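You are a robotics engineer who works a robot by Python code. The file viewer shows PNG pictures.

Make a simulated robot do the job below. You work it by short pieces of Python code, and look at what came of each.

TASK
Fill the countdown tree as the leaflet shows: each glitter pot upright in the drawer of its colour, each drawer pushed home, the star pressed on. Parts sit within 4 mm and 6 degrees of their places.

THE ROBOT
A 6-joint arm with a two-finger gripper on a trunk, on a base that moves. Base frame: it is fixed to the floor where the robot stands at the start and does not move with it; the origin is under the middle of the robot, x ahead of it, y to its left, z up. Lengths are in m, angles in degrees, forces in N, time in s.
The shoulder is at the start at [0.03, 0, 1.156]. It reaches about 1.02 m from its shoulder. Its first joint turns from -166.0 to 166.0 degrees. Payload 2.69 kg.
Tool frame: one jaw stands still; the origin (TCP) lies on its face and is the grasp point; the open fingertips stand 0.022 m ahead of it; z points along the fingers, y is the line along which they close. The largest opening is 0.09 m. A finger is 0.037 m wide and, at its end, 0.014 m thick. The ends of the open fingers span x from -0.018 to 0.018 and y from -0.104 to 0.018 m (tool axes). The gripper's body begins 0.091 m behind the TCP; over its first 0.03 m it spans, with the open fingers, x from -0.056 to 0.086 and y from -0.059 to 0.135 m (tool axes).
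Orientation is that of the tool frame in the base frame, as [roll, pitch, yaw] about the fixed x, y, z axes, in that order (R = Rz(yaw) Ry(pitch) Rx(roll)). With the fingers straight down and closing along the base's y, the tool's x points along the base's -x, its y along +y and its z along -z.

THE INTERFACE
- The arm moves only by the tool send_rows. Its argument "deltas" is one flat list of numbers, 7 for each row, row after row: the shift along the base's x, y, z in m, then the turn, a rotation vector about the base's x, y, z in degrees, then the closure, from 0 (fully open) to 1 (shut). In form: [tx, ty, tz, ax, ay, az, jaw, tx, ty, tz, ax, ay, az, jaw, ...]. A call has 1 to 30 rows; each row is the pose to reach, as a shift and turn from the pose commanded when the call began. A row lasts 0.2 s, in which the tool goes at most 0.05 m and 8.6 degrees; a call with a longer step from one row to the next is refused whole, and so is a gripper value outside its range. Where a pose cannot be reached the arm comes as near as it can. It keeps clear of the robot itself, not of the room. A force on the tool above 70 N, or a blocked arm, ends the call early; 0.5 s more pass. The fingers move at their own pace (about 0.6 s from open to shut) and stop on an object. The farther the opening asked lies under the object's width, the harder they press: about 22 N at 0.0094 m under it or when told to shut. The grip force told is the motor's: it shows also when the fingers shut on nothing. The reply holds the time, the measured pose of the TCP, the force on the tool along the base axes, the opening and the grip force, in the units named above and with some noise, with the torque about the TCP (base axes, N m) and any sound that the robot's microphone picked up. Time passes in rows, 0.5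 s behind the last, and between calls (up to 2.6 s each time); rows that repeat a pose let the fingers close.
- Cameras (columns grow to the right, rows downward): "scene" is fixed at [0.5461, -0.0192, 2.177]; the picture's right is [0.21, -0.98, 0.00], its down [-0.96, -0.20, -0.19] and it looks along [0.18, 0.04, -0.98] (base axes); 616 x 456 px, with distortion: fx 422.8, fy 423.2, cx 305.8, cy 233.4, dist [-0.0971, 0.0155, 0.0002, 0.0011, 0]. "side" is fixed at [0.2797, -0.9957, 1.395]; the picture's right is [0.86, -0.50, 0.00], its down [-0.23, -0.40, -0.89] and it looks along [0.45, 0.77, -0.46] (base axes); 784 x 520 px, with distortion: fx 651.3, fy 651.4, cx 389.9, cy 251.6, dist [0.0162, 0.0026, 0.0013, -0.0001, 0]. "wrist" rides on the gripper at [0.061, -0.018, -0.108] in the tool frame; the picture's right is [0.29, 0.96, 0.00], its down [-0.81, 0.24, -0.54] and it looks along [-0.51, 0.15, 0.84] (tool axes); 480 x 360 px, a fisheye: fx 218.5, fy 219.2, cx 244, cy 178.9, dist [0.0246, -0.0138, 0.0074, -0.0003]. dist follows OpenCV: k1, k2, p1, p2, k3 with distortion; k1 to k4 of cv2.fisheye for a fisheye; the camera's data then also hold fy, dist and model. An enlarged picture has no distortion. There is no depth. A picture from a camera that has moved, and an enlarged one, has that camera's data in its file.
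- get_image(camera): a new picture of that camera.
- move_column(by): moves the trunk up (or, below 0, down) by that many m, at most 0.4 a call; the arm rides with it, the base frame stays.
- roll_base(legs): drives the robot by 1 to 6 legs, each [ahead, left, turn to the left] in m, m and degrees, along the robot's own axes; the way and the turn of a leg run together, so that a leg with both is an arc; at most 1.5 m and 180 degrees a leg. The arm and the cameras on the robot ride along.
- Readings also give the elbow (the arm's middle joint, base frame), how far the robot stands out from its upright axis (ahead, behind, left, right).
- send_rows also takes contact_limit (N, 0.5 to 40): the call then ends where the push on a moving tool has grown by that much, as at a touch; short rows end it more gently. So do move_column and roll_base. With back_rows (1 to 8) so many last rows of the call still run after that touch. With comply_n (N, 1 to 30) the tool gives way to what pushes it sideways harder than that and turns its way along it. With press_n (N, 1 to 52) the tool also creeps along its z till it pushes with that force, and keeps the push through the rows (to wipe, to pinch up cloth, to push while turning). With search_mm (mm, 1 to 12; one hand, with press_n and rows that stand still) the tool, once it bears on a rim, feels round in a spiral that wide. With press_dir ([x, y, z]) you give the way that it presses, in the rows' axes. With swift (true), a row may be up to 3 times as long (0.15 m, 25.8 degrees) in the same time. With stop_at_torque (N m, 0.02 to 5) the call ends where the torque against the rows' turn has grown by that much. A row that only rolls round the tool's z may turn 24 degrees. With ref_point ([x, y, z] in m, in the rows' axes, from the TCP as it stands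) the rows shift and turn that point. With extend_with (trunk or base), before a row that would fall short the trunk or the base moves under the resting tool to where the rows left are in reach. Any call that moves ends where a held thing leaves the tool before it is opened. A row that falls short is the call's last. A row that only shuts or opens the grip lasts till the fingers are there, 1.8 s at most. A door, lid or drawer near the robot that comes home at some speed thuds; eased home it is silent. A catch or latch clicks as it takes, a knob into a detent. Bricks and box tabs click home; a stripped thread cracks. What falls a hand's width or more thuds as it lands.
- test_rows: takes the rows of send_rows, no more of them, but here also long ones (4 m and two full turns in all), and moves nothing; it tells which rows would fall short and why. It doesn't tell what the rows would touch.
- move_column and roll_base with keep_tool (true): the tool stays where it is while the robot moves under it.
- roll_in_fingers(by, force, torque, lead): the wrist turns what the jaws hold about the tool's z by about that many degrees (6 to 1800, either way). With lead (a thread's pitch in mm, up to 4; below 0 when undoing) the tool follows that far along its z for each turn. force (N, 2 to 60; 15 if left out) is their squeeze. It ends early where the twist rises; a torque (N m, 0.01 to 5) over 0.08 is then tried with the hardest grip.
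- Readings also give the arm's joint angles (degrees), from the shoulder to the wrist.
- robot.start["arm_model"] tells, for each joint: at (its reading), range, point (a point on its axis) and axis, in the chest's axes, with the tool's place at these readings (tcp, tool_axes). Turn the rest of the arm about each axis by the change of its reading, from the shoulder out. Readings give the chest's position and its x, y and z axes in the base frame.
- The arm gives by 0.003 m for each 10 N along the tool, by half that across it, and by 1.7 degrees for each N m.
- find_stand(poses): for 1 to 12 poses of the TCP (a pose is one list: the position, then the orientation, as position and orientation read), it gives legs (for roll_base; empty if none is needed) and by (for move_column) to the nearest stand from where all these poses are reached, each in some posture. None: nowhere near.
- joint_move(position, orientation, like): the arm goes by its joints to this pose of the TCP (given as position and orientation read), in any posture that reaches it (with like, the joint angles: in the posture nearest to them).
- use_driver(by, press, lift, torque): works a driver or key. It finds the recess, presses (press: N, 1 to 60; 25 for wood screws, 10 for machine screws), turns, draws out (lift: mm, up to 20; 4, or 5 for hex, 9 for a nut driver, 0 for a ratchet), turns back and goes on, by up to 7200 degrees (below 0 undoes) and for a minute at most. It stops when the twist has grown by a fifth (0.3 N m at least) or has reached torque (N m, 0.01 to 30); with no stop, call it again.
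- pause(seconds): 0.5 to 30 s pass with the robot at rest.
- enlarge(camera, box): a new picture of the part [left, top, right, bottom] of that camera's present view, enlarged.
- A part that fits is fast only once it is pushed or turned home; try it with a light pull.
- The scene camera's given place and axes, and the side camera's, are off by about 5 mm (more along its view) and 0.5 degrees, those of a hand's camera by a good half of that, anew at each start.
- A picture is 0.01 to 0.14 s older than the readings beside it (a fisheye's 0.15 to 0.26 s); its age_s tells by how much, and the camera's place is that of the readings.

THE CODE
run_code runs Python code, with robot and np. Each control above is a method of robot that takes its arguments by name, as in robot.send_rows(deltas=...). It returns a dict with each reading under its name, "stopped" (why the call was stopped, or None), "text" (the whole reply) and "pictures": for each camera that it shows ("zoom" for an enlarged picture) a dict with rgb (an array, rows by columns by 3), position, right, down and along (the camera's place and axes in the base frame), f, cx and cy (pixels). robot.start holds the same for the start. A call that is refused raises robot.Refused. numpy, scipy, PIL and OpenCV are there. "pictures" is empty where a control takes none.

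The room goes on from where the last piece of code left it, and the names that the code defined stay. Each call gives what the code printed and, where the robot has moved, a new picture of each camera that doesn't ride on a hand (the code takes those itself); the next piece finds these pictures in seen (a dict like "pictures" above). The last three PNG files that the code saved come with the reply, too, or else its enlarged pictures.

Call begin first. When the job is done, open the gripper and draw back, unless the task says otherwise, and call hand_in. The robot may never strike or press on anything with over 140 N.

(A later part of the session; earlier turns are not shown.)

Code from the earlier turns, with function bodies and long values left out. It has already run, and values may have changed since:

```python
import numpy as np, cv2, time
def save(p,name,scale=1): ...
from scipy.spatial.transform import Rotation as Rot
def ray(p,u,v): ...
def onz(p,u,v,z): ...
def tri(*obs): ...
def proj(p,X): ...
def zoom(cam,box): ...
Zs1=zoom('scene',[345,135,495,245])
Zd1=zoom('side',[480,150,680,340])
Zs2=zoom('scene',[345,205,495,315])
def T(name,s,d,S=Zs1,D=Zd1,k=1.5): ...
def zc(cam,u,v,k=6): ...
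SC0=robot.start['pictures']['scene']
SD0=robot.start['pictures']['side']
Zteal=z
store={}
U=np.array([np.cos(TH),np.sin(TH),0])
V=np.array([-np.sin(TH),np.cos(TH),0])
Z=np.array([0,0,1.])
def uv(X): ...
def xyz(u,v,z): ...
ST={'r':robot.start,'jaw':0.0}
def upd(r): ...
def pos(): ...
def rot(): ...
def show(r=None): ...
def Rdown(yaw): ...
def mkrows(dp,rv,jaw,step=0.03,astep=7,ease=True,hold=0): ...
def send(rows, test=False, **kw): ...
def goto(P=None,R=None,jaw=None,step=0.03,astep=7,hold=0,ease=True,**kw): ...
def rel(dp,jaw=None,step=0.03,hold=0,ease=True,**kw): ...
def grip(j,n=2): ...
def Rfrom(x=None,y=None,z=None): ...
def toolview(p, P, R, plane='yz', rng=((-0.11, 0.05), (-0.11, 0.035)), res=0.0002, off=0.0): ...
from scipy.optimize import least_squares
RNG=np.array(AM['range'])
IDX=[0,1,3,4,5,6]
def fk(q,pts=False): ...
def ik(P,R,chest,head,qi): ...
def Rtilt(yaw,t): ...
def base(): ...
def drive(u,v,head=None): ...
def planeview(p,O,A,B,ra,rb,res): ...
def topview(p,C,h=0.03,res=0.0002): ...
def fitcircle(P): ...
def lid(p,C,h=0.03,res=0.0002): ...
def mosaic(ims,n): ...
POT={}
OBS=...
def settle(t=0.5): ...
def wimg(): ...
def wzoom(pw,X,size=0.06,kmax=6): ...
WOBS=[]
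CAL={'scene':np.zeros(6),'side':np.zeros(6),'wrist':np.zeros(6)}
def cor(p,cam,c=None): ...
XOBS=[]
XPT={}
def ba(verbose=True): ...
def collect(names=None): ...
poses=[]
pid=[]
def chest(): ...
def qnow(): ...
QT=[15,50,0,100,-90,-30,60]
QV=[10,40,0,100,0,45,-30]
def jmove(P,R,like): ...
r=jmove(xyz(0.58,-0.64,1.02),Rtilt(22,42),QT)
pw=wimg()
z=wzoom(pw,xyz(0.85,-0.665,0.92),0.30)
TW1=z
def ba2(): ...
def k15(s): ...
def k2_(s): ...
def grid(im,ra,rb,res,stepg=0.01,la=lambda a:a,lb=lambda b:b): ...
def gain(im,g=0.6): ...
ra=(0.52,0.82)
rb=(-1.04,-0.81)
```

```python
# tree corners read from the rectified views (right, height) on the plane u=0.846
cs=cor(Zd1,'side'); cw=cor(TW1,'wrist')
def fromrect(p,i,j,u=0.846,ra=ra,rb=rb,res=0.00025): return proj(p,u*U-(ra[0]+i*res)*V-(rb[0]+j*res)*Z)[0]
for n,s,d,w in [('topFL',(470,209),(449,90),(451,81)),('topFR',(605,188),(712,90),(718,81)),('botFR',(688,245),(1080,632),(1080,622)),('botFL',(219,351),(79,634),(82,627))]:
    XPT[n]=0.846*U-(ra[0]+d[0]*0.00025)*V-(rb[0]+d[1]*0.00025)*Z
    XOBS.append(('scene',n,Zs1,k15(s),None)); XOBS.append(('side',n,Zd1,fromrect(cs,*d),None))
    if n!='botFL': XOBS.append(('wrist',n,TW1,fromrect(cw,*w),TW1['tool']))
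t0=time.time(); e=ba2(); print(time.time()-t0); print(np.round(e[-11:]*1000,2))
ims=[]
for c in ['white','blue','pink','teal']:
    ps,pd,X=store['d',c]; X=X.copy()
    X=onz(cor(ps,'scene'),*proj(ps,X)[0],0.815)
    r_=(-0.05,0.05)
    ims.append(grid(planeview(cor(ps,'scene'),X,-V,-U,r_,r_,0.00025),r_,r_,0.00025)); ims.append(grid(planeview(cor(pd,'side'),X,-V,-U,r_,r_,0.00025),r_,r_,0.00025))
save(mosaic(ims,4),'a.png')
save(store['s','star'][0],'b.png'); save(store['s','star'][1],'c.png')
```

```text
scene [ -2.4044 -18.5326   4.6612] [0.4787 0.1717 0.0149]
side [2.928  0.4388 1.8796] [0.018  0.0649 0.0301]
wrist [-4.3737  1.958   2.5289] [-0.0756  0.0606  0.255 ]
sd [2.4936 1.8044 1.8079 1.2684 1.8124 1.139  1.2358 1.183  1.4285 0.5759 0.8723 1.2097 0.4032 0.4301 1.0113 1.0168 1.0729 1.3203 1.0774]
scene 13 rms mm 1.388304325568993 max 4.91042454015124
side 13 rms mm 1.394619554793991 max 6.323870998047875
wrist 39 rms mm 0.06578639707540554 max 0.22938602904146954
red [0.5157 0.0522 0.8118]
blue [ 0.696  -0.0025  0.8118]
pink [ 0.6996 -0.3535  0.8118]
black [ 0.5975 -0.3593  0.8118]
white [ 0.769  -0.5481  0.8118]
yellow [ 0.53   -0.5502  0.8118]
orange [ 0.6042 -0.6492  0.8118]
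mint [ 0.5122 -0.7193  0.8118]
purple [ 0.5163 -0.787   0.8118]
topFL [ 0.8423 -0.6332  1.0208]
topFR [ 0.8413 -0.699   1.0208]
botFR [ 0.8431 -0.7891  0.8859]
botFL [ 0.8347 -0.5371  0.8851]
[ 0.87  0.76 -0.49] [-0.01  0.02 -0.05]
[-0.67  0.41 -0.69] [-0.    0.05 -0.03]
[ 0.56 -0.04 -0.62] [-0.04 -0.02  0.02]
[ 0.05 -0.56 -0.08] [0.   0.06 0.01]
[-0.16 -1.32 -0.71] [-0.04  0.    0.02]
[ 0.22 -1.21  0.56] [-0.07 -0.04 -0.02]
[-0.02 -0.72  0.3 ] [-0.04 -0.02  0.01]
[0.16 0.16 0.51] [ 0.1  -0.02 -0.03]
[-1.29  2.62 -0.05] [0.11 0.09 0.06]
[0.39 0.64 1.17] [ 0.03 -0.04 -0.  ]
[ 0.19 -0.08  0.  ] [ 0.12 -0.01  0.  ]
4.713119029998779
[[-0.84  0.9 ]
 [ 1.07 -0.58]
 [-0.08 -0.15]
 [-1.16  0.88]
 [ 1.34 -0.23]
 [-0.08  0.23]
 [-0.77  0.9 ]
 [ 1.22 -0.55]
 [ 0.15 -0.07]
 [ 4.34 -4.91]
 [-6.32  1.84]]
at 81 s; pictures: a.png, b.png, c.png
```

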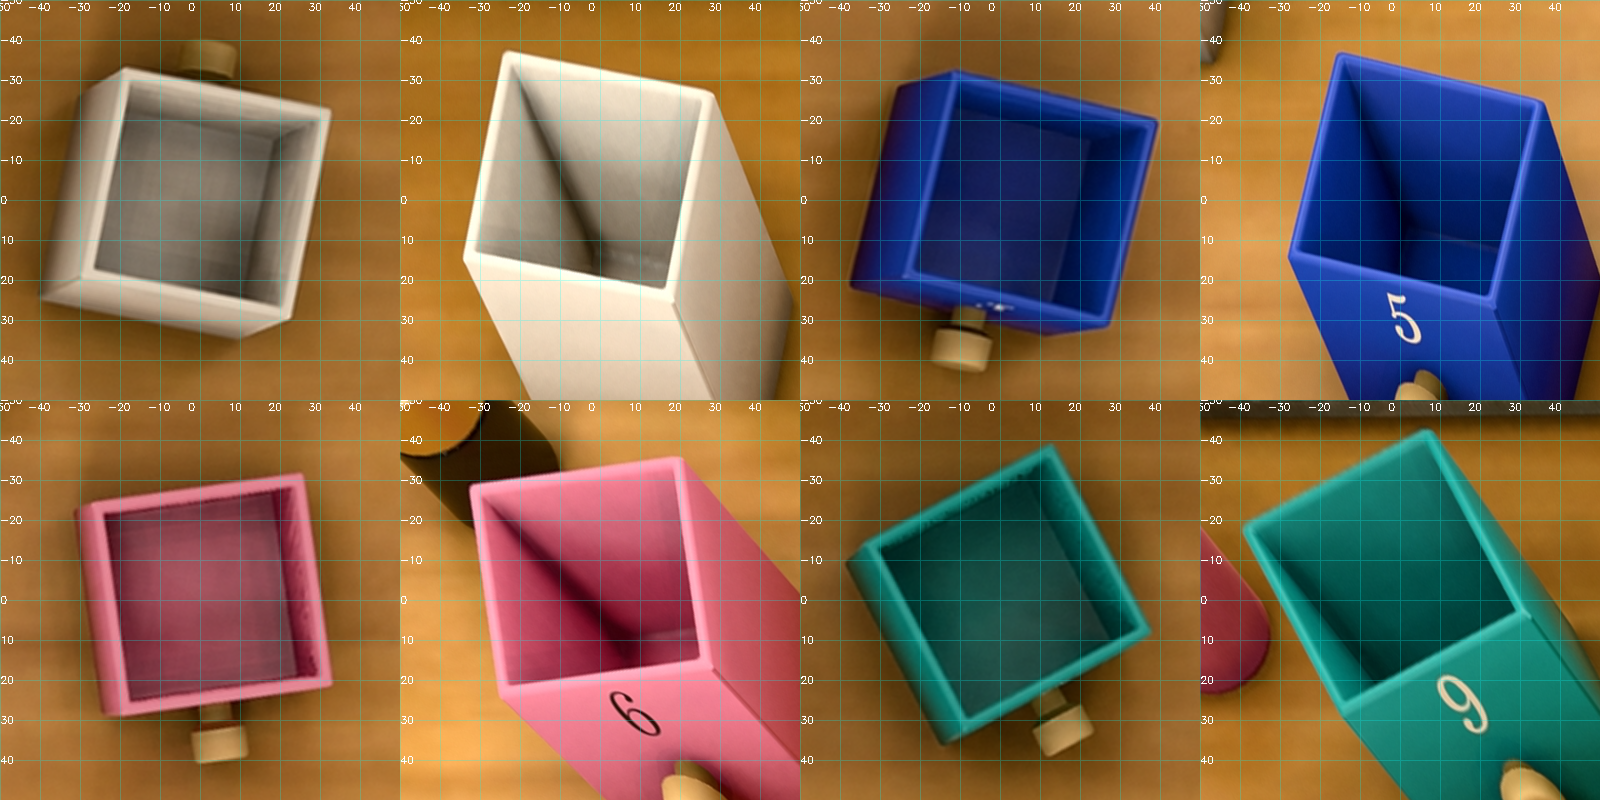

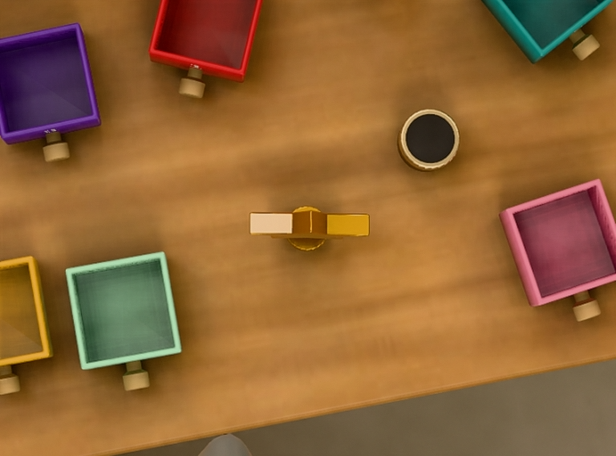

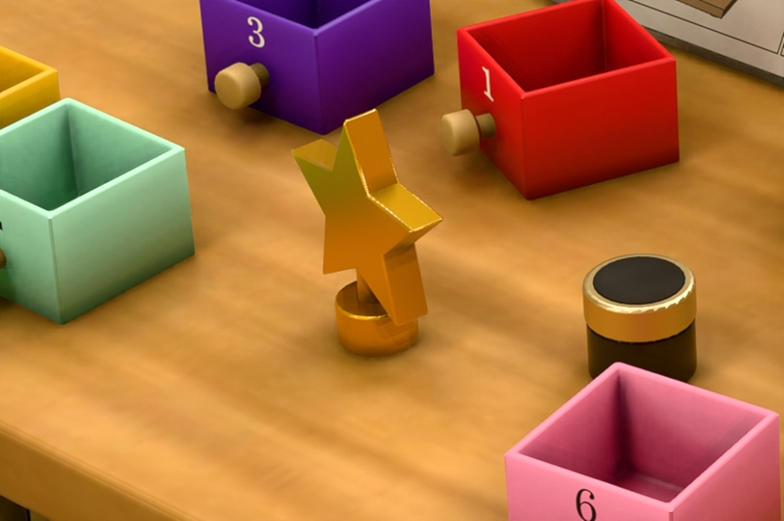

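```python
XOBS=[o for o in XOBS if o[1]!='botFL']
XOBS.append(('scene','botFL',Zs1,k15((235,327)),None)); XOBS.append(('side','botFL',Zd1,fromrect(cs,79,631),None))
XPT['botFLb']=xyz(0.846,-0.54,0.8325)
XOBS.append(('scene','botFLb',Zs1,k15((218,352)),None)); XOBS.append(('side','botFLb',Zd1,fromrect(cs,79,833),None))
e=ba2(); print(np.round(e[-13:]*1000,2))
ims=[]
for c in ['white','blue','pink','teal']:
    ps,pd,X=store['d',c]; X=X.copy()
    X=onz(cor(ps,'scene'),*proj(ps,X)[0],0.817)
    r_=(-0.05,0.05)
    ims.append(grid(planeview(cor(ps,'scene'),X,-V,-U,r_,r_,0.00025),r_,r_,0.00025)); ims.append(grid(planeview(cor(pd,'side'),X,-V,-U,r_,r_,0.00025),r_,r_,0.00025))
save(mosaic(ims,4),'a.png')
```

```text
scene [ 0.9872 -2.9085  7.1356] [-0.1355  0.3577  0.0788]
side [-2.5322 -3.3392  4.223 ] [-0.054  -0.0888 -0.0613]
wrist [-4.5938  1.8079  2.7367] [-0.0375  0.099   0.175 ]
sd [2.4302 1.7688 1.8113 1.2367 1.7579 1.1361 1.2384 1.19   1.4341 0.578  0.8623 1.2077 0.4038 0.4305 1.013  1.0142 1.0703 1.3166 1.0804]
scene 14 rms mm 0.0806973607280775 max 0.18522738020957058
side 14 rms mm 0.09946915751669996 max 0.2381150656317646
wrist 39 rms mm 0.04524005349617949 max 0.1526204411869163
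red [0.5149 0.0535 0.8105]
blue [ 0.6958 -0.0012  0.8105]
pink [ 0.7001 -0.3529  0.8105]
black [ 0.5976 -0.3587  0.8105]
white [ 0.7702 -0.5482  0.8105]
yellow [ 0.5299 -0.5506  0.8105]
orange [ 0.6047 -0.65    0.8105]
mint [ 0.5122 -0.7207  0.8105]
purple [ 0.5163 -0.789   0.8105]
topFL [ 0.8456 -0.6323  1.0201]
topFR [ 0.8447 -0.6987  1.0203]
botFR [ 0.846  -0.7903  0.8846]
botFL [ 0.8429 -0.5412  0.8861]
botFLb [ 0.8437 -0.5411  0.8354]
[ 0.84  0.27 -0.17] [-0.01  0.01 -0.06]
[-0.32 -0.04 -0.55] [-0.02  0.04 -0.05]
[ 0.77 -0.79 -0.42] [-0.05 -0.02  0.02]
[-0.09 -0.62 -0.02] [-0.01  0.03 -0.01]
[ 0.07 -0.98 -0.49] [-0.06 -0.01  0.01]
[ 0.05 -0.37  0.14] [-0.04 -0.02 -0.  ]
[-0.56  0.18  0.1 ] [0.01 0.04 0.02]
[0.07 0.84 0.22] [ 0.08 -0.01 -0.02]
[-1.3   1.34  0.27] [0.09 0.07 0.04]
[0.36 0.04 1.38] [ 0.01 -0.04 -0.01]
[ 0.22  0.31 -0.66] [-0.02  0.05  0.01]
[[ 0.08 -0.02]
 [-0.16 -0.13]
 [-0.07 -0.14]
 [-0.06  0.03]
 [ 0.15  0.14]
 [ 0.08  0.15]
 [-0.11  0.12]
 [ 0.17 -0.11]
 [ 0.02 -0.04]
 [ 0.16 -0.19]
 [-0.24  0.07]
 [-0.01  0.02]
 [ 0.02 -0.01]]
at 81 s; pictures: a.png
```

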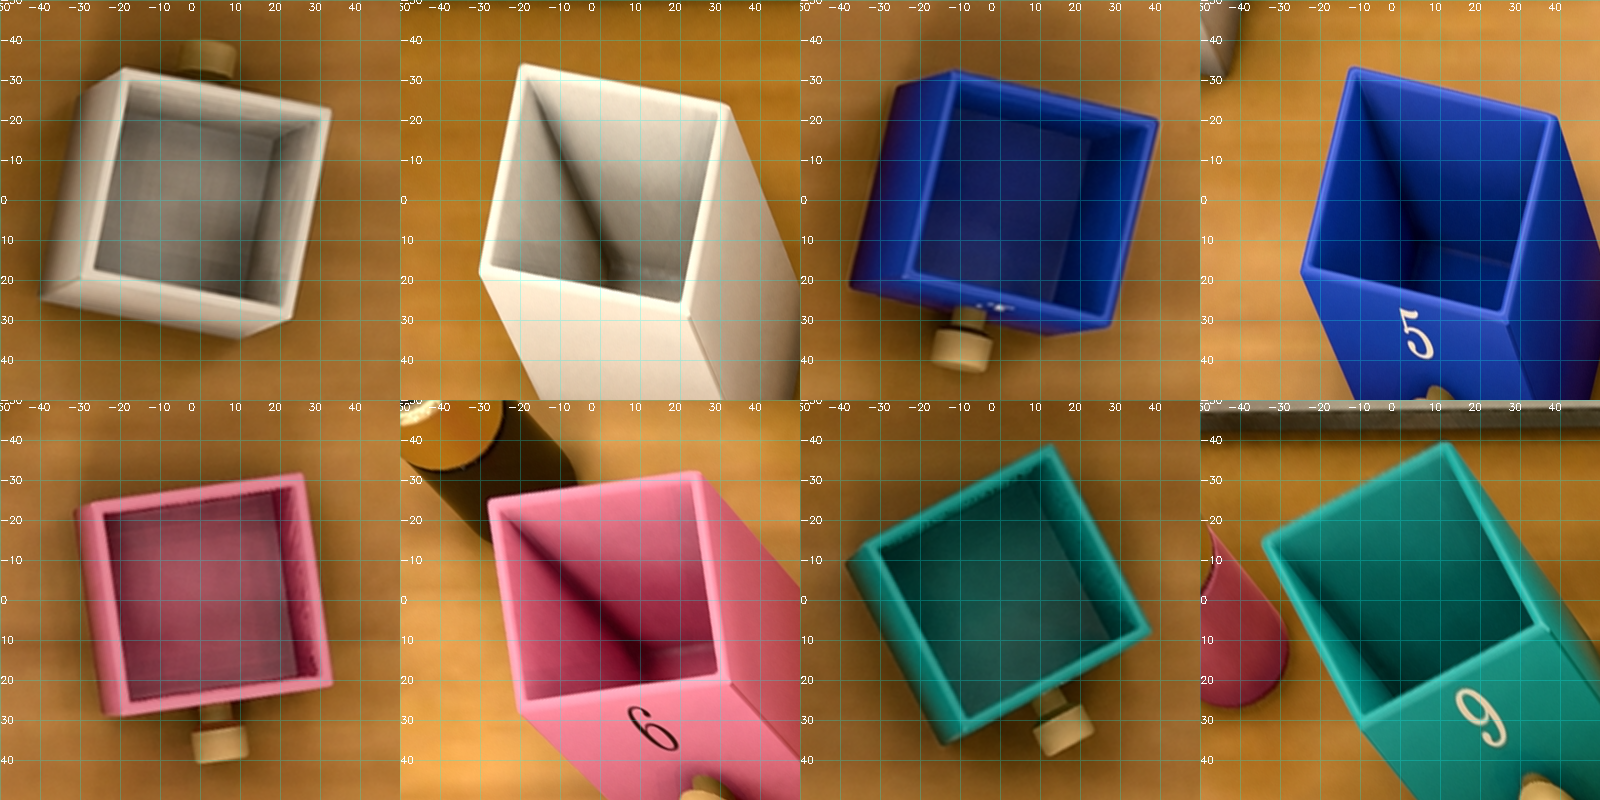

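```python
DW,DD,DH,WALL=0.0535,0.0535,0.0375,0.003
# drawer frame: origin bottom centre, x into the tree (knob at -x), y left, z up
def dedges(cam_local,dims=None):
    W,D,H=dims or (DW,DD,DH); a,b=D/2,W/2; E=[]
    vis={'x-':cam_local[0]<-a,'x+':cam_local[0]>a,'y-':cam_local[1]<-b,'y+':cam_local[1]>b,'z+':cam_local[2]>H,'z-':cam_local[2]<0}
    def add(p,q,f1,f2):
        if vis[f1]!=vis[f2]: E.append((np.array(p),np.array(q),f1+f2))     # silhouette edges only
    for sx,fx in((-1,'x-'),(1,'x+')):
        for sy,fy in((-1,'y-'),(1,'y+')): add((sx*a,sy*b,0),(sx*a,sy*b,H),fx,fy)
        for z,fz in((0,'z-'),(H,'z+')): add((sx*a,-b,z),(sx*a,b,z),fx,fz)
    for sy,fy in((-1,'y-'),(1,'y+')):
        for z,fz in((0,'z-'),(H,'z+')): add((-a,sy*b,z),(a,sy*b,z),fy,fz)
    return E
def labimg(p):
    if '_lab' not in p: p['_lab']=cv2.GaussianBlur(cv2.cvtColor(np.ascontiguousarray(p['rgb']).astype(np.float32)/255,cv2.COLOR_RGB2LAB),(0,0),1.0)
    return p['_lab']
def findedge(p,Pa,Pb,rng,n=14,t0=0.12,thr=1.0):
    # returns list of (t, pixel) on the strongest colour step near the projected segment
    lab=labimg(p); ts=np.linspace(t0,1-t0,n); X=Pa+ts[:,None]*(Pb-Pa); px=proj(p,X); d=px[-1]-px[0]
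    if np.linalg.norm(d)<8: return []
    d/=np.linalg.norm(d); nn=np.array([-d[1],d[0]]); sc=p['f']/((X.mean(0)-p['position'])@p['along'])
    R=max(rng*sc,2.5); s=np.arange(-R-1,R+1.01,0.25); out=[]
    for t,c in zip(ts,px):
        if not(3<c[0]<lab.shape[1]-4 and 3<c[1]<lab.shape[0]-4): continue
        g=c[None,None]+s[None,:,None]*nn+np.array([-2,-1,0,1,2])[:,None,None]*d
        pr=cv2.remap(lab,g[...,0].astype(np.float32),g[...,1].astype(np.float32),cv2.INTER_LINEAR,borderMode=cv2.BORDER_REPLICATE).mean(0)
        gr=np.linalg.norm((pr[8:]-pr[:-8])*[0.7,1,1],axis=1); ss=s[4:-4]
        k=np.argmax(gr*(1-0.3*(ss/R)**2))
        if gr[k]<thr or k==0 or k==len(gr)-1: continue
        m=(gr>0.7*gr[k])&(np.abs(ss-ss[k])<2.5); off=(ss[m]*gr[m]).sum()/gr[m].sum()
        out.append((t,c+off*nn,nn,sc))
    return out
def fitmodel(pics,model,x0,prior,rngs=(0.004,0.002,0.001,0.0007),occl=None):
    # model(x,p) -> list of (Pa,Pb,name) in the base frame
    x=np.array(x0,float); x0=x.copy(); prior=np.array(prior,float)
    for rng in rngs:
        M=[]
        for ip,p in enumerate(pics):
            for Pa,Pb,nm in model(x,p):
                f=findedge(p,Pa,Pb,rng)
                if occl: f=[a for a in f if not occl(p,Pa+a[0]*(Pb-Pa))]
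                if f: M.append((ip,nm,np.array([a[0] for a in f]),np.array([a[1] for a in f]),f[0][2],f[0][3]))
        def res(y,raw=False):
            out=[]; ED=[{nm:(a,b) for a,b,nm in model(y,p,x)} for p in pics]
            for ip,nm,ts,px,nn,sc in M:
                a,b=ED[ip][nm]; out.append((proj(pics[ip],a+ts[:,None]*(b-a))-px)@nn/sc)
            if raw: return out
            return np.concatenate([o/0.0002 for o in out]+[(y-x0)/prior])
        s=least_squares(res,x,loss='cauchy',f_scale=max(1.0,rng/0.001),x_scale=prior); x=s.x
    e=res(x,True); info=[(m[0],m[1],len(o),float(np.round(np.median(o)*1000,2))) for m,o in zip(M,e)]
    al=np.concatenate(e); return x,float((np.abs(al)<0.0003).mean()),info
def dpose(x): return xyz(*x[:3]),Rot.from_euler('z',22+x[3],degrees=True)*(Rot.from_euler('yx',x[4:6],degrees=True) if len(x)>=6 else Rot.identity())
def dmodel(x,p,xv=None):
    xv=x if xv is None else xv; dims=tuple(x[6:9]) if len(x)>6 else None
    Pv,Rv=dpose(xv); P_,R_=dpose(x)
    return [(P_+R_.apply(a),P_+R_.apply(b),n) for a,b,n in dedges(Rv.inv().apply(p['position']-Pv),dims)]
def overlay(p,edges,k=2,crop=True,g=0.8):
    im=cv2.resize(gain(p['rgb'],g),None,fx=k,fy=k,interpolation=cv2.INTER_CUBIC); pts=[]
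    for a,b,n in edges:
        px=(proj(p,a+np.linspace(0,1,8)[:,None]*(b-a))+.5)*k-.5; pts.append(px)
        for c in px: cv2.circle(im,(int(c[0]*16),int(c[1]*16)),20,(0,255,0),-1,cv2.LINE_AA,4)
    if crop:
        pts=np.vstack(pts); c=(pts.min(0)+pts.max(0))/2; h=(pts.max(0)-pts.min(0)).max()*0.65
        im=cv2.warpAffine(im,np.array([[crop/2/h,0,crop/2-c[0]*crop/2/h],[0,crop/2/h,crop/2-c[1]*crop/2/h]]),(crop,crop),flags=cv2.INTER_AREA) if crop is not True else im
    return im
ZT=0.780
init={'white':(2,2,168.5),'blue':(2,9,-13),'pink':(2,3,8),'teal':(3,2,28)}
ims=[]
for c,(du,dv,yaw) in init.items():
    ps,pd,X=store['d',c]; ps=cor(ps,'scene'); pd=cor(pd,'side'); X=uv(onz(ps,*proj(store['d',c][0],X)[0],0.817))
    x0=[X[0]+du/1000,X[1]-dv/1000,ZT,yaw,0,0,DW,DD,DH]
    x,q,info=fitmodel([ps,pd],dmodel,x0,[.005,.005,.003,3,1e-3,1e-3,.002,.002,.003]); print(c,x,q)
    ims+=[overlay(p,dmodel(x,p),crop=400) for p in(ps,pd)]
save(mosaic(ims,4),'a.png')
```

```text
white [  0.7166  -0.6687   0.7803 168.9851  -0.      -0.       0.0532   0.0534   0.0377] 1.0
blue [  0.6082  -0.7603   0.7804 -13.4057   0.       0.       0.0532   0.0534   0.0377] 0.9818181818181818
pink [ 0.5297 -0.4217  0.7806  8.2845  0.      0.      0.0534  0.054   0.0374] 0.8913043478260869
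teal [ 0.6666 -0.4374  0.7805 28.101   0.     -0.      0.0537  0.0536  0.0376] 0.9096385542168675
at 81 s; pictures: a.png
```

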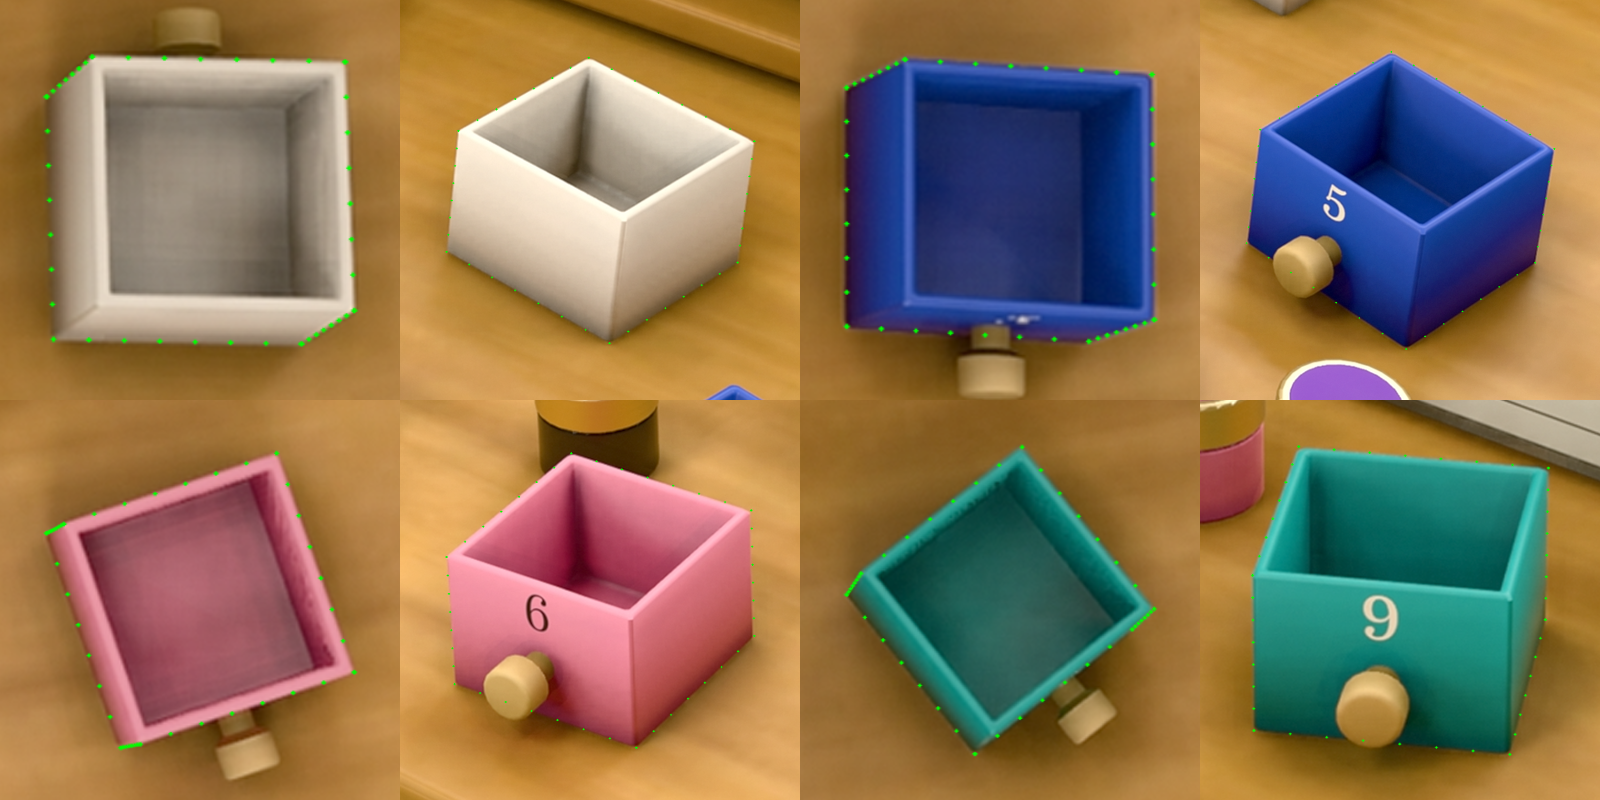

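```python
DW,DD,DH=0.0534,0.0534,0.0376; ZT=0.7804
DR={}
def fitdrawer(pics,x0,search=True,prior=(.005,.005,1e-5,4)):
    best=None
    for du,dv,dy in ([(0,0,0)] if not search else [(0,0,0),(.003,0,0),(-.003,0,0),(0,.003,0),(0,-.003,0),(0,0,6),(0,0,-6)]):
        x,q,info=fitmodel(pics,dmodel,np.array(x0)+([du,dv,0,dy]+[0]*(len(x0)-4)),prior)
        n=sum(i[2] for i in info)
        if best is None or q*n>best[0]: best=(q*n,x,q,info)
        if q>0.85 and n>50*len(pics): break
    return best[1:]
yaws={'white':169,'blue':-13,'pink':8,'teal':28,'orange':72,'black':165,'yellow':-2,'mint':-2,'purple':-2,'red':-20}
ims=[]
for c,yaw in yaws.items():
    ps,pd,X=store['d',c]; X=uv(onz(cor(ps,'scene'),*proj(ps,X)[0],0.810)); ps=cor(ps,'scene'); pd=cor(pd,'side')
    x,q,info=fitdrawer([ps,pd],[X[0],X[1],ZT,yaw]); print(c,x,round(q,2),sum(i[2] for i in info)); DR[c]=x
    ims+=[overlay(p,dmodel(x,p),crop=300) for p in(ps,pd)]
save(mosaic(ims,5+1),'a.png')
# tree frame: origin front face, centre, floor of the bottom row
PX,PZ,TW=0.0615,0.0453,0.004
CELL={7:(1.5,0),8:(.5,0),9:(-.5,0),10:(-1.5,0),4:(1,1),5:(0,1),6:(-1,1),2:(.5,2),3:(-.5,2),1:(0,3)}
def tmodel(x,p,xv=None):
    P_,R_=dpose(x[:4]); px,pz,tw,dep=x[4:8] if len(x)>4 else (PX,PZ,TW,TD); E=[]
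    xv=x if xv is None else xv; Pv,Rv=dpose(xv[:4]); cl=Rv.inv().apply(p['position']-Pv)
    for n,(iy,iz) in CELL.items():
        if n in SKIP: continue
        y=iy*px; z=iz*pz; w=(px-tw)/2; h=pz-tw
        if cl[2]>iz*PZ+0.05: E.append(((0,y-w,z+h),(0,y+w,z+h),'t%d'%n))
        if cl[2]<1.0:
            if cl[1]>iy*PX+0.035: E.append(((0,y+w,z),(0,y+w,z+h),'l%d'%n))
            elif cl[1]<iy*PX-0.035: E.append(((0,y-w,z),(0,y-w,z+h),'r%d'%n))
    if cl[2]>1.0:
        E.append(((0,-2*px-tw/2,-tw),(0,2*px+tw/2,-tw),'bot'))
        for i in range(4):
            y=(4-i)*px/2+tw/2; z=(i+1)*pz
            E.append(((0,-y,z),(dep,-y,z),'R%d'%i))
        E.append(((dep,-px/2,4*pz),(dep,px/2,4*pz),'back'))
        E.append(((0,-px/2,4*pz-tw),(0,px/2,4*pz-tw),'front'))
    elif cl[2]>0.3:
        E.append(((0,-2*px-tw/2,-tw),(0,2*px+tw/2,-tw),'bot'))
        for i in range(4):
            y=(4-i)*px/2+tw/2; z=(i+1)*pz
            E.append(((0,y,z),(dep*0.8,y,z),'L%d'%i)); E.append(((0,y,z-pz),(0,y,z),'LV%d'%i))
        E.append(((dep,-px/2,4*pz),(dep,px/2,4*pz),'back'))
    return [(P_+R_.apply(a),P_+R_.apply(b),n) for a,b,n in E]
SKIP=set(); TD=0.0535
cs=cor(Zd1,'side'); cc=cor(Zs1,'scene')
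x,q,info=fitmodel([cs,cc],tmodel,[0.8445,-0.6657,0.8395,-0.5,PX,PZ,TW,TD],[.003,.003,.003,2,.001,.001,.001,.003],rngs=(0.002,0.001,0.0007)); print(x,q,info)
TREE=x
save(overlay(cs,tmodel(x,cs),crop=False),'b.png');save(overlay(cc,tmodel(x,cc),crop=False),'c.png')
```

```text
white [  0.7166  -0.6687   0.7804 169.0643] 1.0 168
blue [  0.6082  -0.7603   0.7804 -13.3089] 0.98 165
pink [ 0.5296 -0.4216  0.7804  8.3272] 0.88 138
teal [ 0.6666 -0.4373  0.7804 27.7525] 0.84 166
orange [ 0.5388  0.2707  0.7804 70.9421] 0.71 168
black [  0.5173  -0.0215   0.78   159.2642] 0.83 154
yellow [ 0.545  -0.1083  0.7801  0.5371] 0.73 132
mint [ 0.535  -0.1787  0.7804  0.0171] 0.83 137
purple [ 0.6647 -0.1545  0.7804  1.8528] 0.83 138
red [  0.6835  -0.2501   0.7804 -23.5018] 0.83 138
[ 0.8444 -0.666   0.8407  0.6548  0.0612  0.0453  0.0051  0.0543] 0.7522796352583586 [(0, 't7', 14, 0.03), (0, 'r7', 14, -0.17), (0, 't8', 14, 0.06), (0, 'r8', 14, -0.16), (0, 't9', 14, 0.05), (0, 'r9', 14, -0.08), (0, 't10', 14, 0.05), (0, 'r10', 14, -0.21), (0, 't4', 14, 0.06), (0, 'r4', 14, -0.16), (0, 't5', 14, 0.06), (0, 'r5', 14, -0.04), (0, 't6', 14, 0.05), (0, 'r6', 14, -0.07), (0, 't2', 14, 0.07), (0, 'r2', 14, -0.07), (0, 't3', 14, 0.07), (0, 'r3', 14, -0.08), (0, 't1', 14, 0.14), (0, 'r1', 14, 0.0), (0, 'bot', 14, -0.41), (0, 'L0', 14, 0.68), (0, 'LV0', 14, 0.0), (0, 'L1', 14, 0.66), (0, 'LV1', 14, -0.07), (0, 'L2', 14, 0.63), (0, 'LV2', 14, -0.0), (0, 'L3', 14, 0.54), (0, 'LV3', 14, -0.04), (0, 'back', 14, -0.01), (1, 't7', 14, -0.1), (1, 't8', 14, 0.19), (1, 't9', 14, 0.2), (1, 't10', 14, 0.08), (1, 't4', 14, -0.24), (1, 't5', 14, 0.14), (1, 't6', 14, -0.05), (1, 't2', 14, -0.32), (1, 't3', 14, -0.11), (1, 't1', 14, -0.81), (1, 'bot', 14, 0.11), (1, 'R0', 14, 0.08), (1, 'R1', 14, 0.46), (1, 'R2',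 14, -0.02), (1, 'R3', 14, 0.07), (1, 'back', 14, 0.01), (1, 'front', 14, -0.82)]
at 81 s; pictures: a.png, b.png, c.png
```

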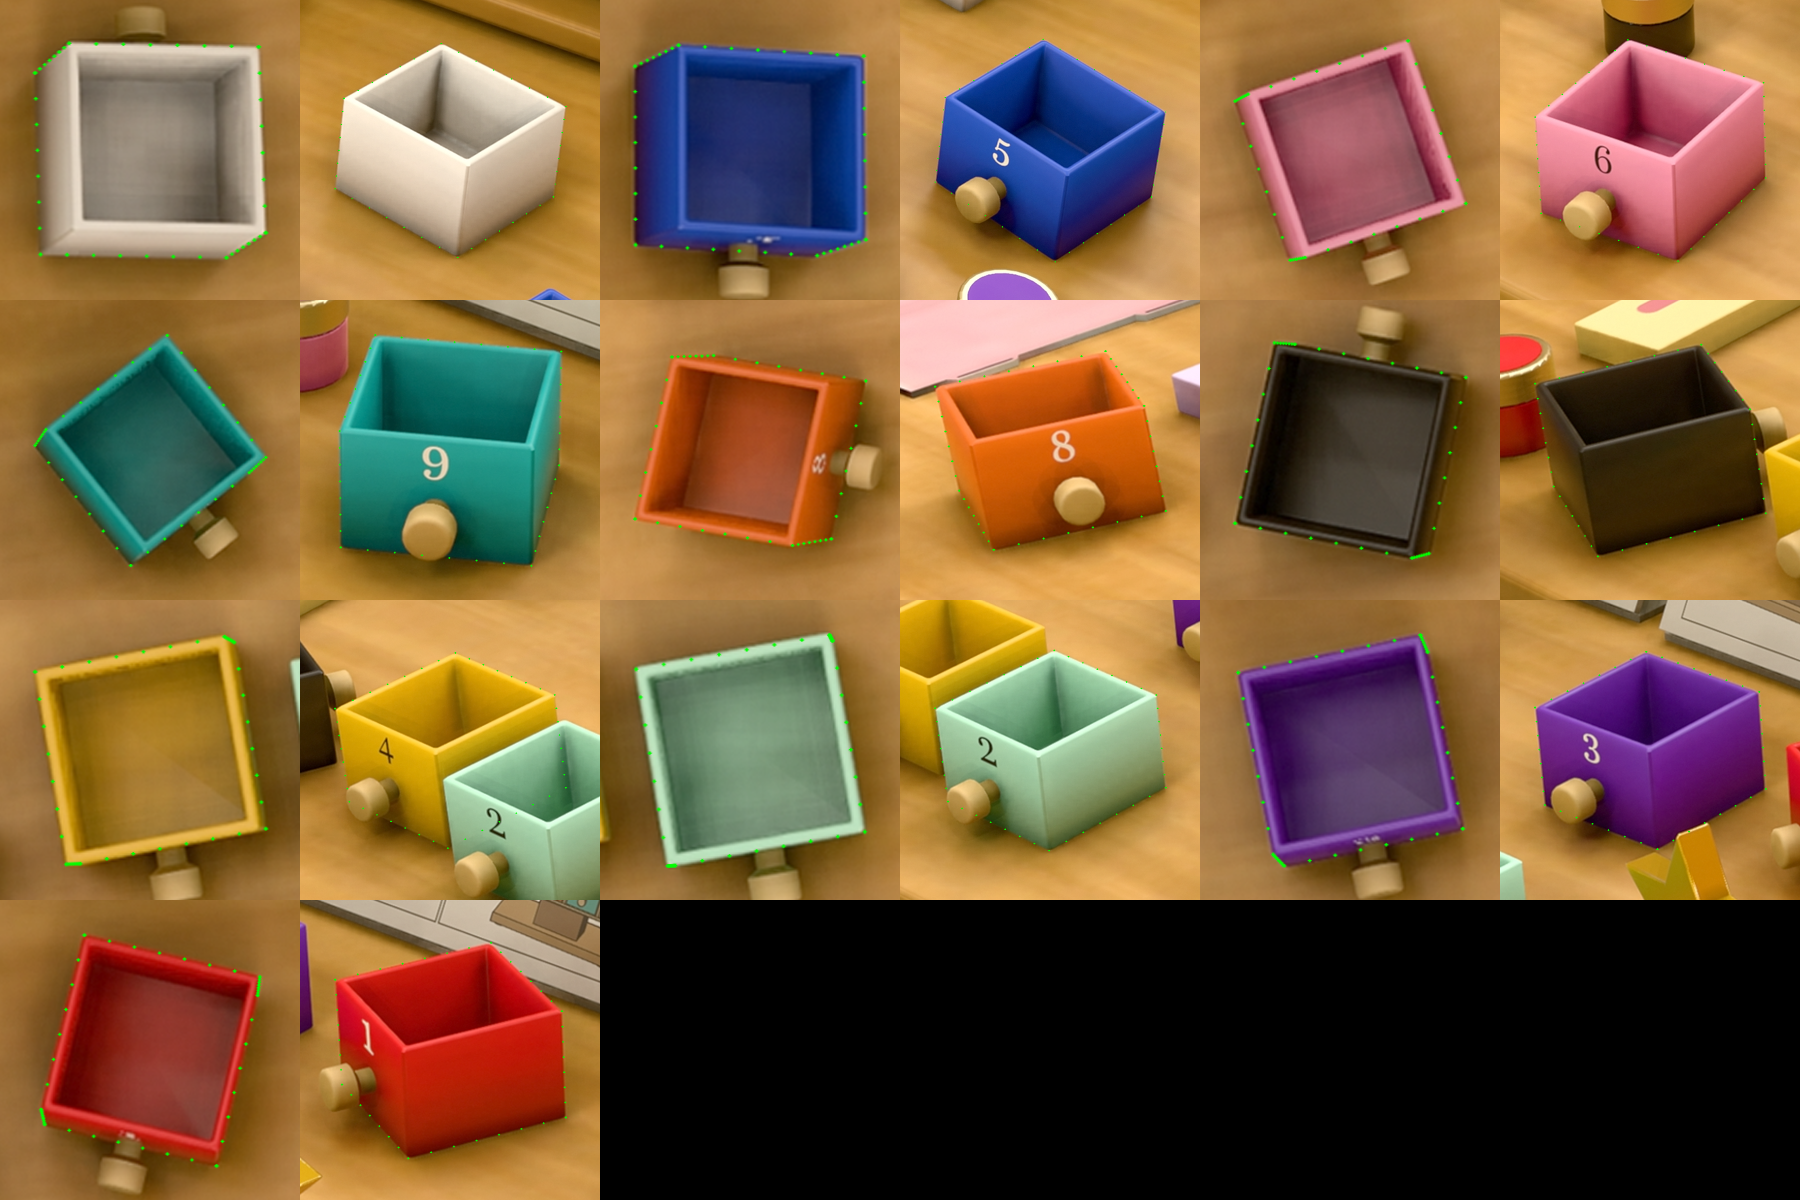

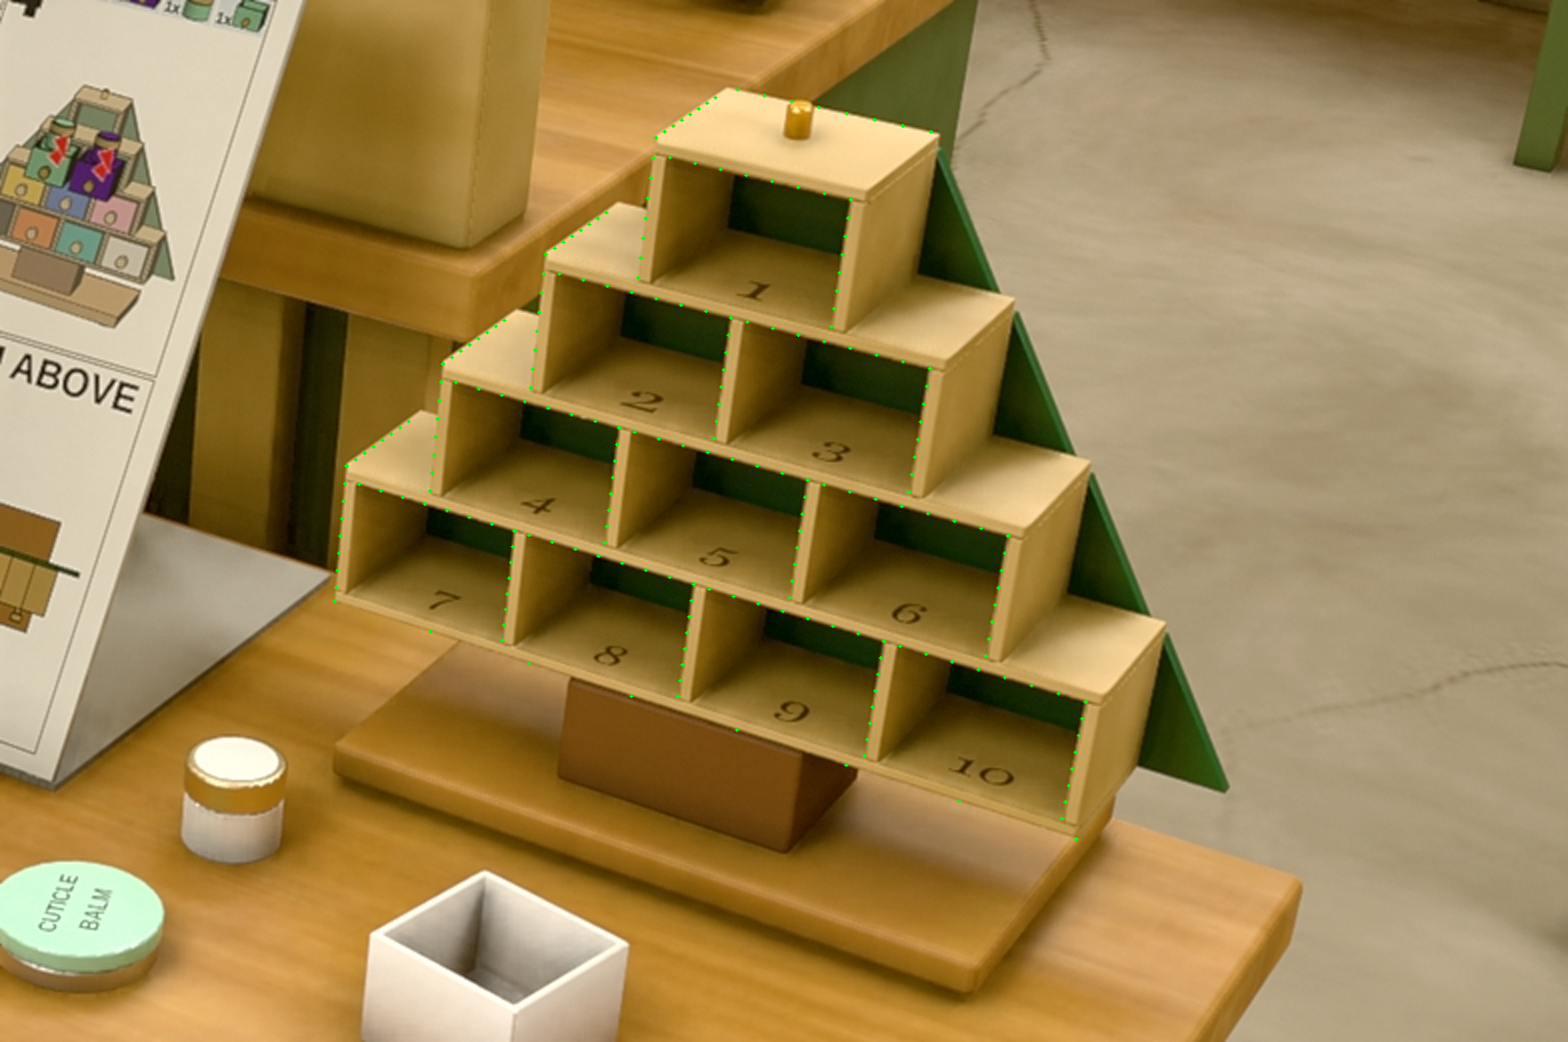

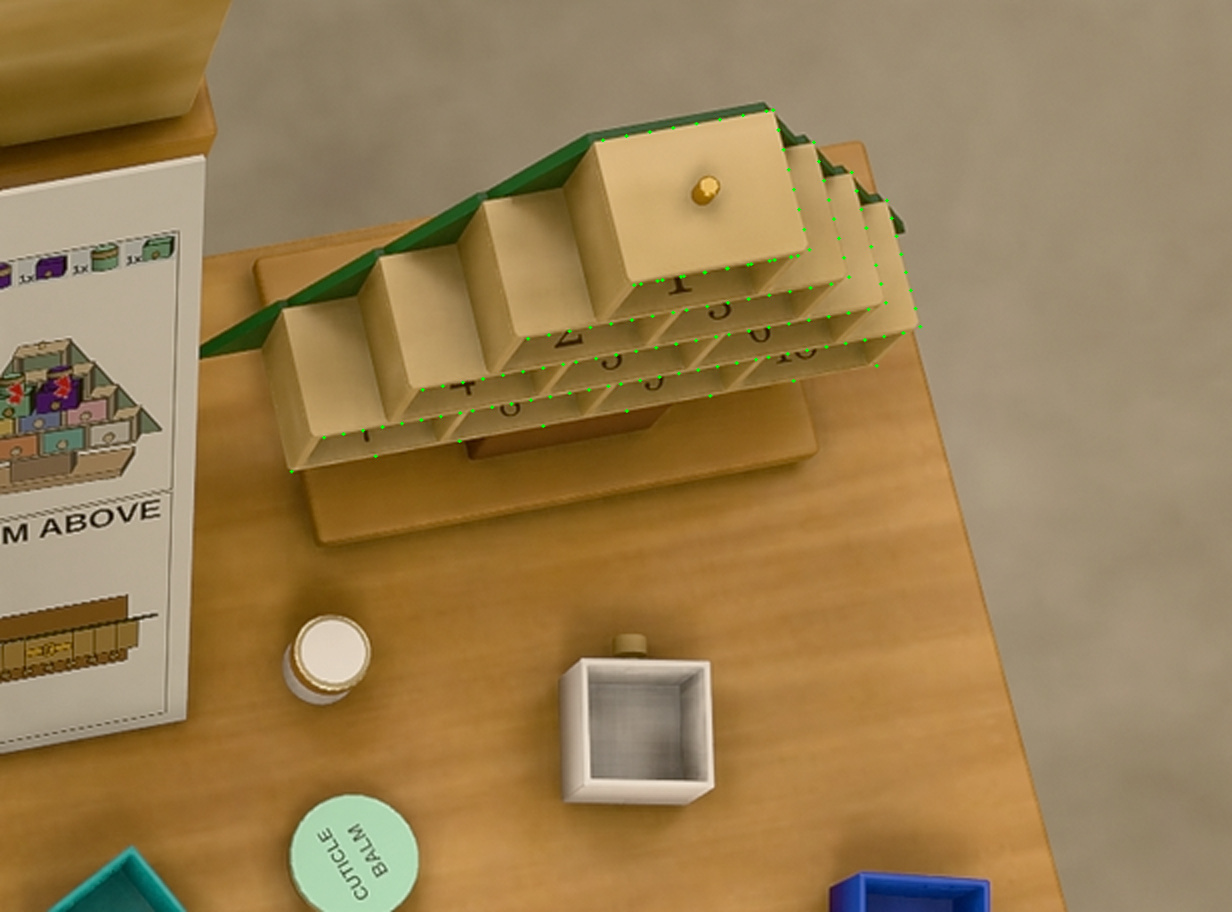

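```python
PX,PZ,TW,TD=0.0614,0.0453,0.004,0.054
x,q,info=fitmodel([cs,cc],tmodel,[0.8445,-0.6657,0.8398,0.5],[.003,.003,.003,2],rngs=(0.002,0.001,0.0007)); print(x,q); TREE=x
def boxpts(x,y,z,s=0.008):
    g=[np.linspace(a,b,max(2,int(np.ceil((b-a)/s))+1)) for a,b in(x,y,z)]
    P=np.stack(np.meshgrid(*g,indexing='ij'),-1); m=np.zeros(P.shape[:3],bool); m[[0,-1]]=True; m[:,[0,-1]]=True; m[:,:,[0,-1]]=True
    return P[m]
HB={'fixed':boxpts((-.017,.017),(0,.020),(-.091,.022),.004),'body':boxpts((-.026,.026),(-.060,.026),(-.15,-.091)),'block':boxpts((-.046,-.022),(-.03,.03),(-.13,-.088)),
    'cam':boxpts((.045,.086),(-.04,.002),(-.135,-.098)),'handle':boxpts((-.056,.025),(.08,.135),(-.19,-.080)),'wrist':boxpts((-.05,.05),(-.05,.05),(-.30,-.15),.015)}
MF=np.vstack([boxpts((-.017,.017),(-.074,-.047),(-.083,.008),.004),boxpts((-.022,.022),(-.066,-.050),(.002,.016),.004),boxpts((-.012,.012),(-.062,-.055),(.002,.018),.004)])-[0,.002,0]
def movpts(gap):
    a=np.arcsin(np.clip((gap-0.052)/0.094,-1,1)); piv=np.array([0,-.049,-.083])
    return Rot.from_rotvec([a,0,0]).apply(MF-piv)+piv
print(movpts(0.028)[:,1].max(),movpts(0.028)[:,2].max(),movpts(0.09)[:,1].min())
def sdbox(P,c,h,yaw=0,pitch=0):
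    L=(Rot.from_euler('z',yaw,degrees=True)*Rot.from_euler('y',pitch,degrees=True)).inv().apply(P-c); d=np.abs(L)-h
    return np.linalg.norm(np.maximum(d,0),axis=1)+np.minimum(d.max(1),0)
def sdcyl(P,c,r,z0,z1):
    d=np.c_[np.linalg.norm(P[:,:2]-c[:2],axis=1)-r,np.abs(P[:,2]-(z0+z1)/2)-(z1-z0)/2]
    return np.linalg.norm(np.maximum(d,0),axis=1)+np.minimum(d.max(1),0)
PU={c:uv(X) for c,X in POT.items()}; PU['teal']=uv(onz(cor(Zteal,'scene'),475/1.5,337/1.5,0.8105)); print('teal',PU['teal'])
sc0=cor(SC0,'scene')
BALM=uv(onz(cor(Zs2,'scene'),266/1.5,214/1.5,0.795)); STAR=uv(onz(cor(store['s','star'][0],'scene'),310,223,0.83)); print(BALM,STAR)
for n,(a,b) in {'cdBL':(246,244),'cdBR':(369,222),'mailBL':(121,265),'files':(208,284),'nails':(156,294)}.items(): print(n,uv(onz(sc0,a,b,0.78)))
print('treebase',uv(onz(cc,240/1.5,404/1.5,0.793)),uv(onz(cc,611/1.5,338/1.5,0.793)))
def scene_sd(P,ignore=()):
    P=np.c_[P@U,P@V,P[:,2]]; D={}
    D['table']=sdbox(P,[.715,.2,ZT-.02],[.25,1.04,.02])
    for n,(v0,v1) in{'leafCD':(-.490,-.064),'leafM':(-.05,.368)}.items():
        D[n]=sdbox(P,[.833,(v0+v1)/2,.915],[.002,(v1-v0)/2,.155],0,28.8)
    D['counter']=sdbox(P,[1.3,.6,.55],[.335,1.12,.52])
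    tu,tv,tz=TREE[:3]
    for i in range(4): D['tree%d'%i]=sdbox(P,[tu+.029,tv,tz+(i+.5)*PZ-.002],[.029,(4-i)*PX/2+.002,PZ/2+.002],TREE[3])
    D['treebase']=sdbox(P,[.878,tv,.787],[.062,.11,.007])
    D['balm']=sdcyl(P,BALM,.027,.78,.797); D['star']=sdbox(P,[STAR[0],STAR[1],.815],[.012,.03,.036],-10)
    D['files']=sdbox(P,[.63,.077,.785],[.075,.02,.006],3); D['nails']=sdbox(P,[.632,.245,.786],[.03,.052,.007])
    for c,x in PU.items(): D['p_'+c]=sdcyl(P,x,.016,x[2]-.03,x[2])
    for c,x in DR.items():
        D['d_'+c]=sdbox(P,[x[0],x[1],x[2]+DH/2],[DD/2,DW/2,DH/2],x[3]); a=np.radians(x[3])
        D['k_'+c]=sdbox(P,[x[0]-np.cos(a)*.035,x[1]-np.sin(a)*.035,x[2]+.014],[.008,.0075,.0075],x[3])
    return {k:v for k,v in D.items() if k not in ignore}
def clear(P,R,gap,ignore=(),extra=None,top=4):
    parts=dict(HB); parts['moving']=movpts(gap)
    if extra is not None: parts['held']=extra
    names=np.concatenate([[k]*len(v) for k,v in parts.items()]); pts=R.apply(np.vstack(list(parts.values())))+P
    D=scene_sd(pts,ignore); o=sorted((float(np.round(v.min()*1000,1)),k,str(names[v.argmin()])) for k,v in D.items())
    return o[:top]
def potgrasp(c,yaw,off=0.0):
    R=Rdown(yaw); X=xyz(*PU[c]); return X+R.apply([0,0.016+off,-0.007]),R
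def dgrasp(x,flip=False,off=0.0,h=0.030):
    R=Rdown(22+x[3]+(180 if flip else 0)); return xyz(x[0],x[1],x[2]+h)+R.apply([0,DW/2+off,0]),R
print(clear(*dgrasp(DR['white'],True,0.003),0.065))
for yaw in (22,40,55,70,90,112): print(yaw,clear(*potgrasp('white',yaw,0.002),0.042,ignore=('p_white',)))
```

```text
[ 0.8444 -0.6655  0.8395  0.4795] 0.5799086757990868
-0.02576595744680852 0.018482327192993878 -0.11048268093725644
teal [0.8988 0.4597 0.8105]
[ 0.6847 -0.5424  0.795 ] [ 0.5627 -0.2853  0.83  ]
cdBL [ 0.7542 -0.0669  0.78  ]
cdBR [ 0.7571 -0.4902  0.78  ]
mailBL [0.7558 0.366  0.78  ]
files [0.6427 0.0784 0.78  ]
nails [0.6388 0.2565 0.78  ]
treebase [ 0.8223 -0.5572  0.793 ] [ 0.824  -0.7738  0.793 ]
[(3.0, 'd_white', 'fixed'), (8.0, 'table', 'fixed'), (24.3, 'k_white', 'fixed'), (30.3, 'leafCD', 'handle')]
22 [(-0.7, 'leafCD', 'handle'), (15.1, 'table', 'fixed'), (24.5, 'treebase', 'moving'), (29.7, 'tree1', 'block')]
40 [(14.1, 'treebase', 'moving'), (15.1, 'table', 'fixed'), (16.8, 'leafCD', 'fixed'), (33.0, 'tree0', 'block')]
55 [(8.4, 'treebase', 'moving'), (15.1, 'table', 'fixed'), (17.1, 'leafCD', 'fixed'), (26.2, 'balm', 'fixed')]
70 [(6.3, 'treebase', 'moving'), (15.1, 'table', 'fixed'), (19.0, 'tree1', 'moving'), (19.4, 'balm', 'fixed')]
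90 [(8.4, 'treebase', 'moving'), (14.4, 'tree0', 'moving'), (15.1, 'table', 'fixed'), (17.5, 'balm', 'fixed')]
112 [(8.8, 'treebase', 'moving'), (15.1, 'table', 'fixed'), (16.6, 'tree0', 'moving'), (16.8, 'tree1', 'moving')]
at 81 s; pictures: none, as the robot has not moved
```

```python
HELD={'pts':None,'ign':()}
def J(gap): return float(np.clip(1-gap/0.0899,0,1))
def mv(P=None,R=None,gap=None,minc=2.0,ignore=(),fix=False,**kw):
    P0,R0=pos(),rot(); P1=P0 if P is None else np.asarray(P,float); R1=R0 if R is None else R
    g0=ST['r']['finger_gap']; g1=g0 if gap is None else gap
    rv=(R1*R0.inv()).as_rotvec(); n=int(max(2,np.linalg.norm(P1-P0)/0.012,np.linalg.norm(rv)/0.08))+1; worst=None
    for t in np.linspace(0,1,n)[1:]:
        c=clear(P0+t*(P1-P0),Rot.from_rotvec(rv*t)*R0,g1 if t==1 else max(g0,g1),tuple(ignore)+HELD['ign'],HELD['pts'],1)[0]
        if worst is None or c<worst: worst=c
    if worst[0]<minc: raise Exception('too close %s'%(worst,))
    r=goto(P1,R1,None if gap is None else J(gap),**kw)
    if r['stopped']: show(); raise Exception('stopped: '+str(r['stopped']))
    if fix: fixpose(P1,R1)
    return worst
def fixpose(P,R,tol=0.0003):
    for i in range(2):
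        e=P-pos(); a=np.degrees((R*rot().inv()).magnitude())
        if np.abs(e).max()<tol and a<0.25: break
        goto(P,R,hold=1)
def fz(cam,X,k=6):
    base_=cor(SC0 if cam=='scene' else SD0,cam); c=proj(base_,X)[0]; return cor(zc(cam,c[0],c[1],k),cam)
def wz(X,size=0.1):
    z=wzoom(wimg_meta(),X,size); return cor(z,'wrist')
WM=robot.start['pictures'].get('wrist',None)
_pw=wimg(); _P,_R=_pw['tool']; WLOC={k:_R.inv().apply(np.array(_pw[k])-(_P if k=='position' else 0)) for k in('position','right','down','along')}
def wimg_meta():
    P_,R_=pos(),rot(); p={k:v for k,v in _pw.items() if k not in('rgb','_lab')}
    for k in WLOC: p[k]=R_.apply(WLOC[k])+(P_ if k=='position' else 0)
    p['tool']=(P_,R_); return p
print(mv(xyz(0.58,-0.64,1.02)))
jmove(xyz(0.60,-0.64,1.0),Rdown(11),QV); show()
Pg,Rg=dgrasp(DR['white'],True,0.004)
print(mv(Pg+[0,0,0.045],Rg,gap=0.066,fix=True)); show()
z=wz(xyz(*DR['white'][:3])+[0,0,0.02],0.13)
x,q,info=fitmodel([z],dmodel,DR['white'],[.003,.003,.002,1]); print(x,x-DR['white'],q,info)
save(overlay(z,dmodel(x,z),crop=False),'a.png'); save(fz('side',Pg+[0,0,0.03],4),'b.png')
```

```text
(106.0, 'd_white', 'fixed')
uvz [ 0.6005 -0.6399  1.0001] ori [-179.9, -0.2, -169.0] F [0.1, 0.0, -1.2] gap 0.0899 grip 0.1 q [16.1, 29.2, 0.0, 93.8, -0.2, 57.0, -27.0] stop None []
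(15.9, 'd_white', 'fixed')
uvz [ 0.7222 -0.639   0.8554] ori [179.9, 0.0, -168.5] F [-0.4, 0.3, 0.5] gap 0.0659 grip 0.1 q [9.7, 52.5, 0.0, 74.7, 0.2, 52.6, -21.3] stop None []
[  0.7175  -0.6696   0.7812 169.6763] [ 0.0009 -0.0009  0.0008  0.6119] 0.9166666666666666 [(0, 'x-z+', 14, -0.04), (0, 'x+y-', 14, -0.08), (0, 'x+y+', 14, 0.15), (0, 'x+z-', 14, -0.19), (0, 'y-z+', 14, -0.15), (0, 'y+z+', 14, 0.13)]
at 89 s; pictures: scene, side, a.png, b.png
```

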